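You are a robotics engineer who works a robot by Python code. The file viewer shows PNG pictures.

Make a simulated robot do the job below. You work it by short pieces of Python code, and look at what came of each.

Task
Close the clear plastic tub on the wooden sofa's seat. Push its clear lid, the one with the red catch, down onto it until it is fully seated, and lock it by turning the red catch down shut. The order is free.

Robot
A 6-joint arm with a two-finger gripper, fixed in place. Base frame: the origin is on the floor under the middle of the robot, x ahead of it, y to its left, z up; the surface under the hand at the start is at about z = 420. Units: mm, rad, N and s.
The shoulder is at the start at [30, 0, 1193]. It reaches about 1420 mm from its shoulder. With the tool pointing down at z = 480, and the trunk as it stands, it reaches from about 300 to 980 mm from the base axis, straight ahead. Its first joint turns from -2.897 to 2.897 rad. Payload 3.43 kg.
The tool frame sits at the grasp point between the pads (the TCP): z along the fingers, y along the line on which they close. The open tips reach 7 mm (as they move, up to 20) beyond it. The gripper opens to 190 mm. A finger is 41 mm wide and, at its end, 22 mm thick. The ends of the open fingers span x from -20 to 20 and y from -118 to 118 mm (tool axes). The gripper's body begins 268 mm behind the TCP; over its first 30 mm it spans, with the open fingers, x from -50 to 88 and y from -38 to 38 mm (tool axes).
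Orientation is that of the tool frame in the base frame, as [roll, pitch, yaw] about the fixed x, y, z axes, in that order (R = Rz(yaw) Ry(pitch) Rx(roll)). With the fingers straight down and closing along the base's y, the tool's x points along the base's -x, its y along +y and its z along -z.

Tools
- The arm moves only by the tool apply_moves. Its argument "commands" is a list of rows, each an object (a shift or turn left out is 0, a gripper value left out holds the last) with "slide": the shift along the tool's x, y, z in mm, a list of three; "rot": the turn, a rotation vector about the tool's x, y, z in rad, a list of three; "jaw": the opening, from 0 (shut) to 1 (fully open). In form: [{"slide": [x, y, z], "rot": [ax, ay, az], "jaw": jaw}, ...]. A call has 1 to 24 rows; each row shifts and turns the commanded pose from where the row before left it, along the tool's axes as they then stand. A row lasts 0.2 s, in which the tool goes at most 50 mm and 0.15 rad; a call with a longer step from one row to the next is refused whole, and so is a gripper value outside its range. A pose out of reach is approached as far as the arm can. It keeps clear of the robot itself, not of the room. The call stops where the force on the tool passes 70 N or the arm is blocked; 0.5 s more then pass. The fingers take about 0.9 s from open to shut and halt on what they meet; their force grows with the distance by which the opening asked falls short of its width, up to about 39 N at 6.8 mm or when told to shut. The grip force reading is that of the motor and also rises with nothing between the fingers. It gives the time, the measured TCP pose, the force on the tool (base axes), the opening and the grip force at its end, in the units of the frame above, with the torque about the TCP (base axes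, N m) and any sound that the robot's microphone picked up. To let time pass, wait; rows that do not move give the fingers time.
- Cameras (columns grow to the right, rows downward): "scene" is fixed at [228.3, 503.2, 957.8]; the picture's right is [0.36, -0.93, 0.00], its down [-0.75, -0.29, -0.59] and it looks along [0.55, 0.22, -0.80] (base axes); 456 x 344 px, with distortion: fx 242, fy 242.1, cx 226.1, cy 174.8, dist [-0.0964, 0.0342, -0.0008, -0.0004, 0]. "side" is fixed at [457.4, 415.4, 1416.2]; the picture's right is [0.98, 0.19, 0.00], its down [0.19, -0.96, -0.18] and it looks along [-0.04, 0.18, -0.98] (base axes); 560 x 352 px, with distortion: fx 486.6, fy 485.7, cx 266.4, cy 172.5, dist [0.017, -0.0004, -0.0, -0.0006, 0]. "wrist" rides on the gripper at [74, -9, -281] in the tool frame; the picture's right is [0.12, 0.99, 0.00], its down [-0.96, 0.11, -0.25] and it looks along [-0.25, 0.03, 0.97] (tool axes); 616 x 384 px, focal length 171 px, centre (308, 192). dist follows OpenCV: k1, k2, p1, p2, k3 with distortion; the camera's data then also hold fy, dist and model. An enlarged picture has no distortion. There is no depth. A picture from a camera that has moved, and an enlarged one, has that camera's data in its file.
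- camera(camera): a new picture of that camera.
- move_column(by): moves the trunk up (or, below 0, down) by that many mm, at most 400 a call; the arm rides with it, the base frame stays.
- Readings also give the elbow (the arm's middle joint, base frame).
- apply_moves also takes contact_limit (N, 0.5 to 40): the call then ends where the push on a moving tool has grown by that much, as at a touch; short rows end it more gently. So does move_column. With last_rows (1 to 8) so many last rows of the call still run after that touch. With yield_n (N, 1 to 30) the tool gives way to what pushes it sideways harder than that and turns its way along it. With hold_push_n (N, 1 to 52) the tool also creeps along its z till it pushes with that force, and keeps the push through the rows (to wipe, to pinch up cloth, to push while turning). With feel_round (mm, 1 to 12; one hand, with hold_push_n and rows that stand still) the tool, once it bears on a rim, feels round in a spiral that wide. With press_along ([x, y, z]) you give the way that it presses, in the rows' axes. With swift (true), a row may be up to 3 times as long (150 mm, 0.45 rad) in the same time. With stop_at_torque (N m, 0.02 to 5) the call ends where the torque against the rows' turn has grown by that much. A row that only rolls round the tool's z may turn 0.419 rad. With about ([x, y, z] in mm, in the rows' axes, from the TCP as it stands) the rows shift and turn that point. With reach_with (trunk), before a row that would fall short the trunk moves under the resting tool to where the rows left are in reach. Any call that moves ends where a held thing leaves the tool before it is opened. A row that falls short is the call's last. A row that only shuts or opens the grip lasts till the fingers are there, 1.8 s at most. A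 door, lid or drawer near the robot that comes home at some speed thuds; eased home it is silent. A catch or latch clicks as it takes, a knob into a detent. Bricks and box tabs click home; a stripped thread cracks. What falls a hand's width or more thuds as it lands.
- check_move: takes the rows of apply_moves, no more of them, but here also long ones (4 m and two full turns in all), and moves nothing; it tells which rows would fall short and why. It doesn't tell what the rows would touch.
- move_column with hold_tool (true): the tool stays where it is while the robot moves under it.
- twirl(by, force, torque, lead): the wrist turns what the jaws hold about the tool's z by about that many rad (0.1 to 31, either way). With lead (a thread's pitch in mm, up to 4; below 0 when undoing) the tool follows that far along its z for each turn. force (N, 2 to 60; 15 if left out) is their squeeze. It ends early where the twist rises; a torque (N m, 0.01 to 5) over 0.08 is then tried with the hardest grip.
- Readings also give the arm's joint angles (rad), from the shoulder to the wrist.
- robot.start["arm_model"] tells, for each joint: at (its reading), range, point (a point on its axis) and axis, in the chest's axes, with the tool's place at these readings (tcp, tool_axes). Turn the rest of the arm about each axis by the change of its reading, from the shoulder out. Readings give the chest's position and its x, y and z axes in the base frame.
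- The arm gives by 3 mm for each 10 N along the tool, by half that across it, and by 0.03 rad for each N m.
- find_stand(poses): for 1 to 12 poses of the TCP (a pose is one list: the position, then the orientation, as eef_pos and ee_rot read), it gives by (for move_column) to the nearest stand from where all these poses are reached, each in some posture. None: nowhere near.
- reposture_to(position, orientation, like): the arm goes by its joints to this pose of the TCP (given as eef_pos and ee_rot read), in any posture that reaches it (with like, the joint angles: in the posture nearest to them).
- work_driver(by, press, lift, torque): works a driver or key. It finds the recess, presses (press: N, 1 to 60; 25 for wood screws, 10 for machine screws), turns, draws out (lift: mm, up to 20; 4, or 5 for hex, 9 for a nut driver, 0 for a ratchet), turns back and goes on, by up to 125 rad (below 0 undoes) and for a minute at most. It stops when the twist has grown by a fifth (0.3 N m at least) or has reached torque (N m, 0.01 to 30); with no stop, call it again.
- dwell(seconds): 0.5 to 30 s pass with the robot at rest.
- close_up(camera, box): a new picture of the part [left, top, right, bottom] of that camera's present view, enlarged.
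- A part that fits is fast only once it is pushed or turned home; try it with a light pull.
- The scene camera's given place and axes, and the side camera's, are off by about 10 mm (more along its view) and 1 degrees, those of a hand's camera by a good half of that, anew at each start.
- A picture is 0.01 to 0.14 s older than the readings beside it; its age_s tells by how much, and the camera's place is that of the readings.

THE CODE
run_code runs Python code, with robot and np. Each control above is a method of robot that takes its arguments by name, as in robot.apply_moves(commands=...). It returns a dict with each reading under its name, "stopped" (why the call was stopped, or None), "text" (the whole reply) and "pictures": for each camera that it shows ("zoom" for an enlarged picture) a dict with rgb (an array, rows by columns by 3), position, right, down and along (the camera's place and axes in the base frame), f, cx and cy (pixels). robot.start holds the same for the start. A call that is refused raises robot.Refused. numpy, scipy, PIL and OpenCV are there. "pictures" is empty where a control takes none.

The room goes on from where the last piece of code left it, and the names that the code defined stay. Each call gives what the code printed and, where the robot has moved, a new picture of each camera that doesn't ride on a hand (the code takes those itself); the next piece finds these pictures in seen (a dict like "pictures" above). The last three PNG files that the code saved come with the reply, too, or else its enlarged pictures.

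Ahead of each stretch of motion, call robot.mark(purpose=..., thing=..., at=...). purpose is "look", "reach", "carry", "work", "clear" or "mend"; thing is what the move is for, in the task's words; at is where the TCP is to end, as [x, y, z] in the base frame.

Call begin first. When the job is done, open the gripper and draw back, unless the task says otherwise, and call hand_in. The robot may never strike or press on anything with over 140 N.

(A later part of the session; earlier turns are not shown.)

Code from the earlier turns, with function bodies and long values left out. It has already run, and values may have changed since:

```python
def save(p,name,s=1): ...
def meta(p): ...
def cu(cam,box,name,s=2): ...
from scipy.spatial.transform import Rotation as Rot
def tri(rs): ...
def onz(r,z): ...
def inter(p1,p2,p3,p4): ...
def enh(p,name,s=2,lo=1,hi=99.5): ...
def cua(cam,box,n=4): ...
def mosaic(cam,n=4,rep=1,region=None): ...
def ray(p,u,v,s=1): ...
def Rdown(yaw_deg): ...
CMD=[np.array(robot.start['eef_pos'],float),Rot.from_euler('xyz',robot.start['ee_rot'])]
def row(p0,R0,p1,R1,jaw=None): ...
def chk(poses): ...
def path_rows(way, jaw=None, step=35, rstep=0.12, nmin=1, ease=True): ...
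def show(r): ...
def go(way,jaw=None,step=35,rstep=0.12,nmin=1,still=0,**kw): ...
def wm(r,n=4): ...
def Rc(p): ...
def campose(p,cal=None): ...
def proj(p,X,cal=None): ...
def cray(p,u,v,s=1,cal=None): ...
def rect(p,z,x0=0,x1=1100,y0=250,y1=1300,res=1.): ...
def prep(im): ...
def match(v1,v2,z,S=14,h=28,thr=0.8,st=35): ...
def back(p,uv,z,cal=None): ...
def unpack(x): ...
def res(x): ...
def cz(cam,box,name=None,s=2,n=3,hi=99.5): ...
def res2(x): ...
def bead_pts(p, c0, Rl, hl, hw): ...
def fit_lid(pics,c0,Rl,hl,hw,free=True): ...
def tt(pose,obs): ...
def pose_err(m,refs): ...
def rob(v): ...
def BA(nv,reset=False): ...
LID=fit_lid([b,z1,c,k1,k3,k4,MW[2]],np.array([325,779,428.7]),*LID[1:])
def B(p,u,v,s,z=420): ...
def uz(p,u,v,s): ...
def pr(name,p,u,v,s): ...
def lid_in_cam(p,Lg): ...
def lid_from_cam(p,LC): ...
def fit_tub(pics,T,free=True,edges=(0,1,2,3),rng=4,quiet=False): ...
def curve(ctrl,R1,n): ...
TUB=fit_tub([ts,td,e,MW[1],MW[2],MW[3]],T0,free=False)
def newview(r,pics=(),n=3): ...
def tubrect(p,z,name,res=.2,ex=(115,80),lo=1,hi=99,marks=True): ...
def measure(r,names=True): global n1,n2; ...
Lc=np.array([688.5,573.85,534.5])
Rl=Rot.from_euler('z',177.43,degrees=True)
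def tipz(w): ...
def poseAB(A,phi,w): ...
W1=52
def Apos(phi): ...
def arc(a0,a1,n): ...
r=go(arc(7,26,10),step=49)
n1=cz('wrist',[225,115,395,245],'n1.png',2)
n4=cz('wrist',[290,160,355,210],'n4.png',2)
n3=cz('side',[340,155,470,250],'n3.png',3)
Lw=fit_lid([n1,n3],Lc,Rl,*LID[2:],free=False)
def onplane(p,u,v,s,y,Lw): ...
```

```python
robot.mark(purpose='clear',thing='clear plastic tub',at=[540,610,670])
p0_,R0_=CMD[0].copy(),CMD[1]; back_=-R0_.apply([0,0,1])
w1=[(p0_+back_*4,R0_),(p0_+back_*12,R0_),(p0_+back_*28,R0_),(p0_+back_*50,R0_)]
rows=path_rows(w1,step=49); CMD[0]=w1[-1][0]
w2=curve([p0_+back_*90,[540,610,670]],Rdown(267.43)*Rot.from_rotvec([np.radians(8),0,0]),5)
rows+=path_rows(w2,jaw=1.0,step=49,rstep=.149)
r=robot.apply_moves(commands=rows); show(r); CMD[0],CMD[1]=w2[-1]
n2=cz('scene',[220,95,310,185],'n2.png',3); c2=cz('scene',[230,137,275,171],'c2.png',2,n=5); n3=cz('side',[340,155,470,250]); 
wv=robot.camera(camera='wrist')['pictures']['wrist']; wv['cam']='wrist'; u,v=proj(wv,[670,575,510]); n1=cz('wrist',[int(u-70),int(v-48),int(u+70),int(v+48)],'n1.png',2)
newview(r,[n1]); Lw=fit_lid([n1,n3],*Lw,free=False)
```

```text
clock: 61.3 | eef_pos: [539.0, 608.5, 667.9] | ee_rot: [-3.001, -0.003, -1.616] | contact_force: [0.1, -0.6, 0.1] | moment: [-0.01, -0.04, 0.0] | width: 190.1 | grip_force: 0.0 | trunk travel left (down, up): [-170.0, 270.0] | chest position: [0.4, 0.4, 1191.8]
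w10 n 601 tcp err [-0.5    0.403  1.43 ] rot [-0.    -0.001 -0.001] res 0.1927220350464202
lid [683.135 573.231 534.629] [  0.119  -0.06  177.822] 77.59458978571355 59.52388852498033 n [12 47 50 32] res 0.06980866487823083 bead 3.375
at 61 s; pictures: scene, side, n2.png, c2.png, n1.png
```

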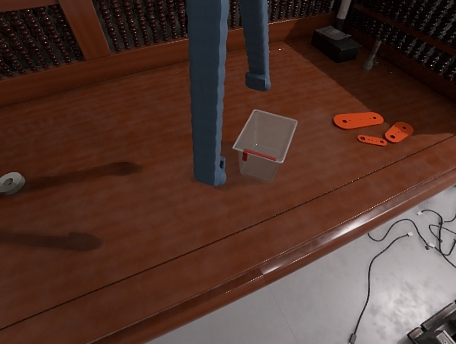

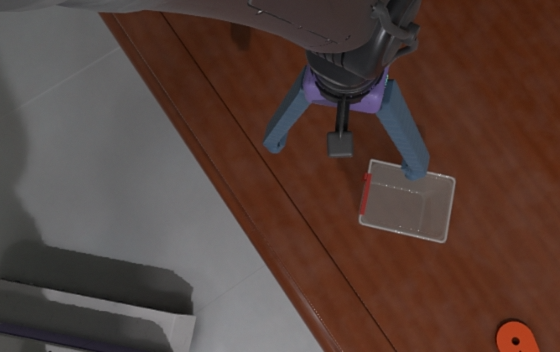

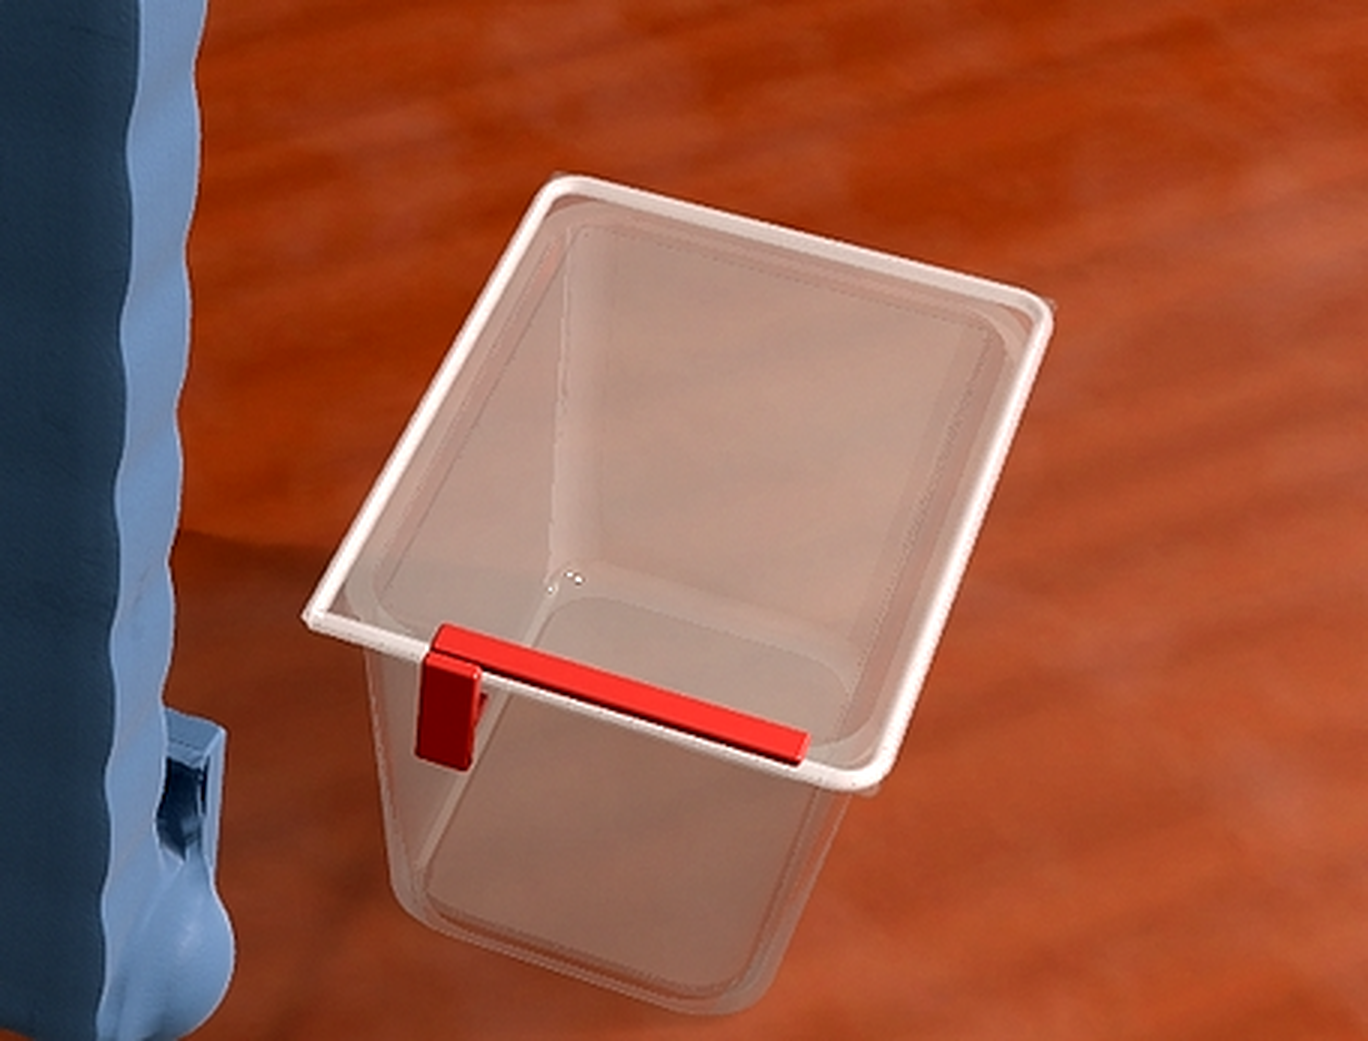

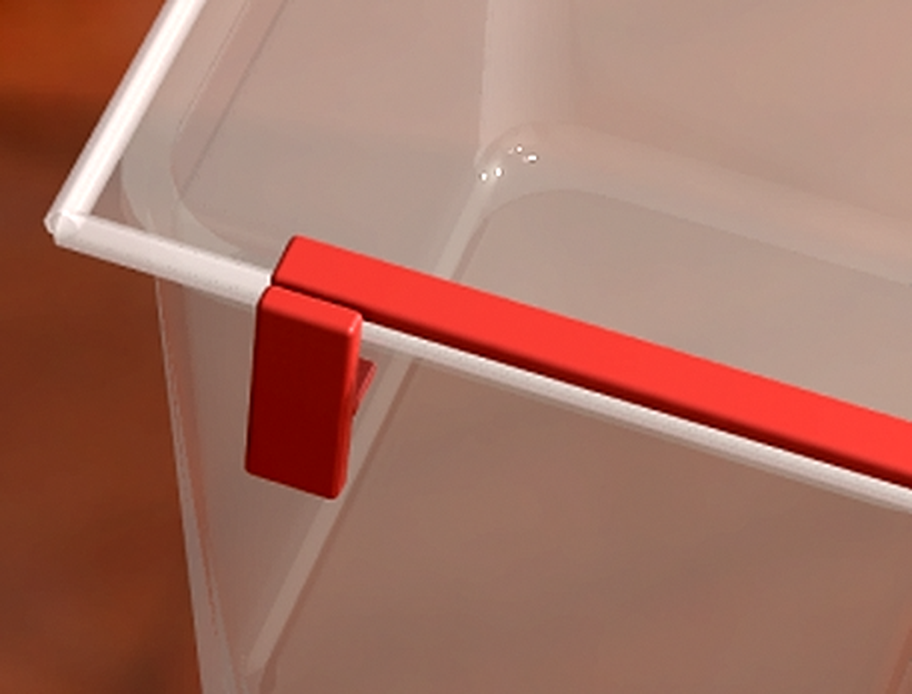

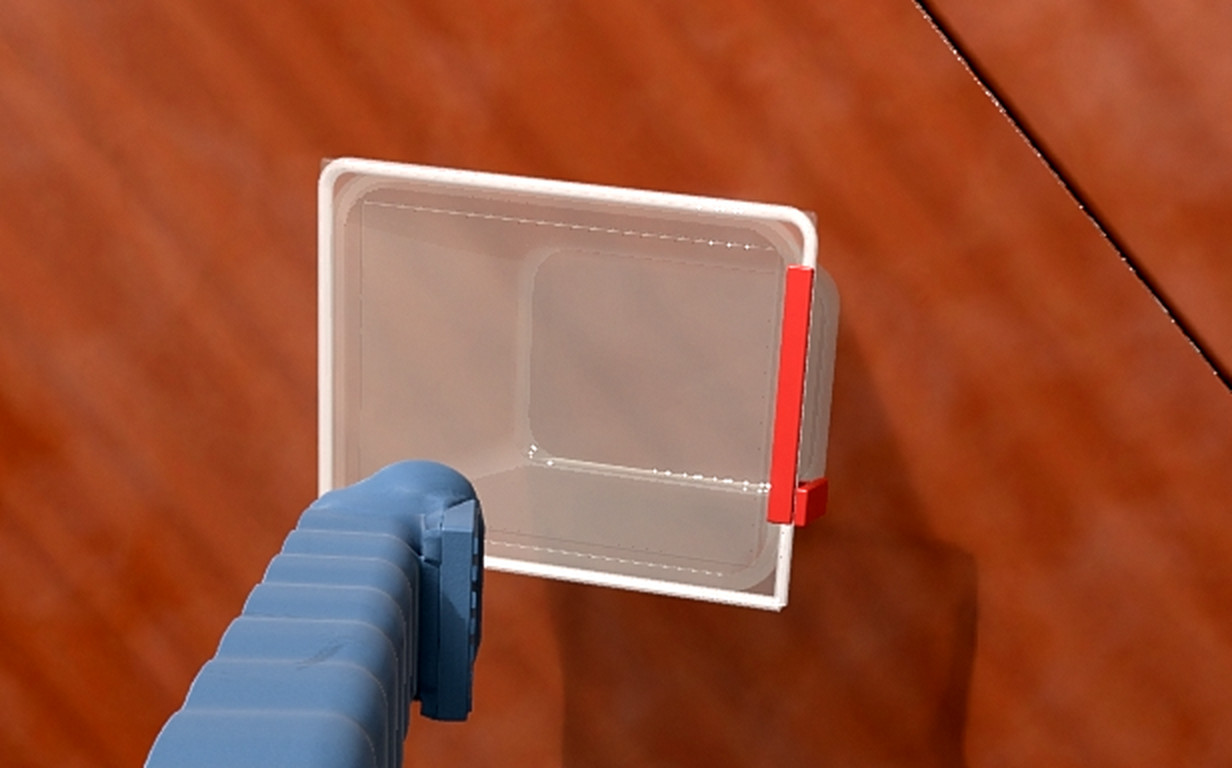

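```python
pts={}
for nm,obs in {'root':[(c2,354,320,2),(n1,807,486,2)],'tip':[(c2,336,497,2),(n1,828,479,2)]}.items():
    X,e_=tri([cray(*o) for o in obs]); pts[nm]=Lw[1].inv().apply(X-Lw[0]); print(nm,pts[nm],e_)
dv=pts['tip']-pts['root']; print('catch angle',np.degrees(np.arctan2(dv[2],dv[0])),'tub shift',Lw[0][:2]-TUB[:2])
```

```text
root [ 84.919 -20.615   7.187] [0.723 0.723]
tip [ 84.359 -21.642 -24.605] [0.037 0.037]
catch angle -91.00959568090073 tub shift [-4.908  0.074]
at 61 s; pictures: none, as the robot has not moved
```

Request:
hand_in()

```text
Handed in.
```

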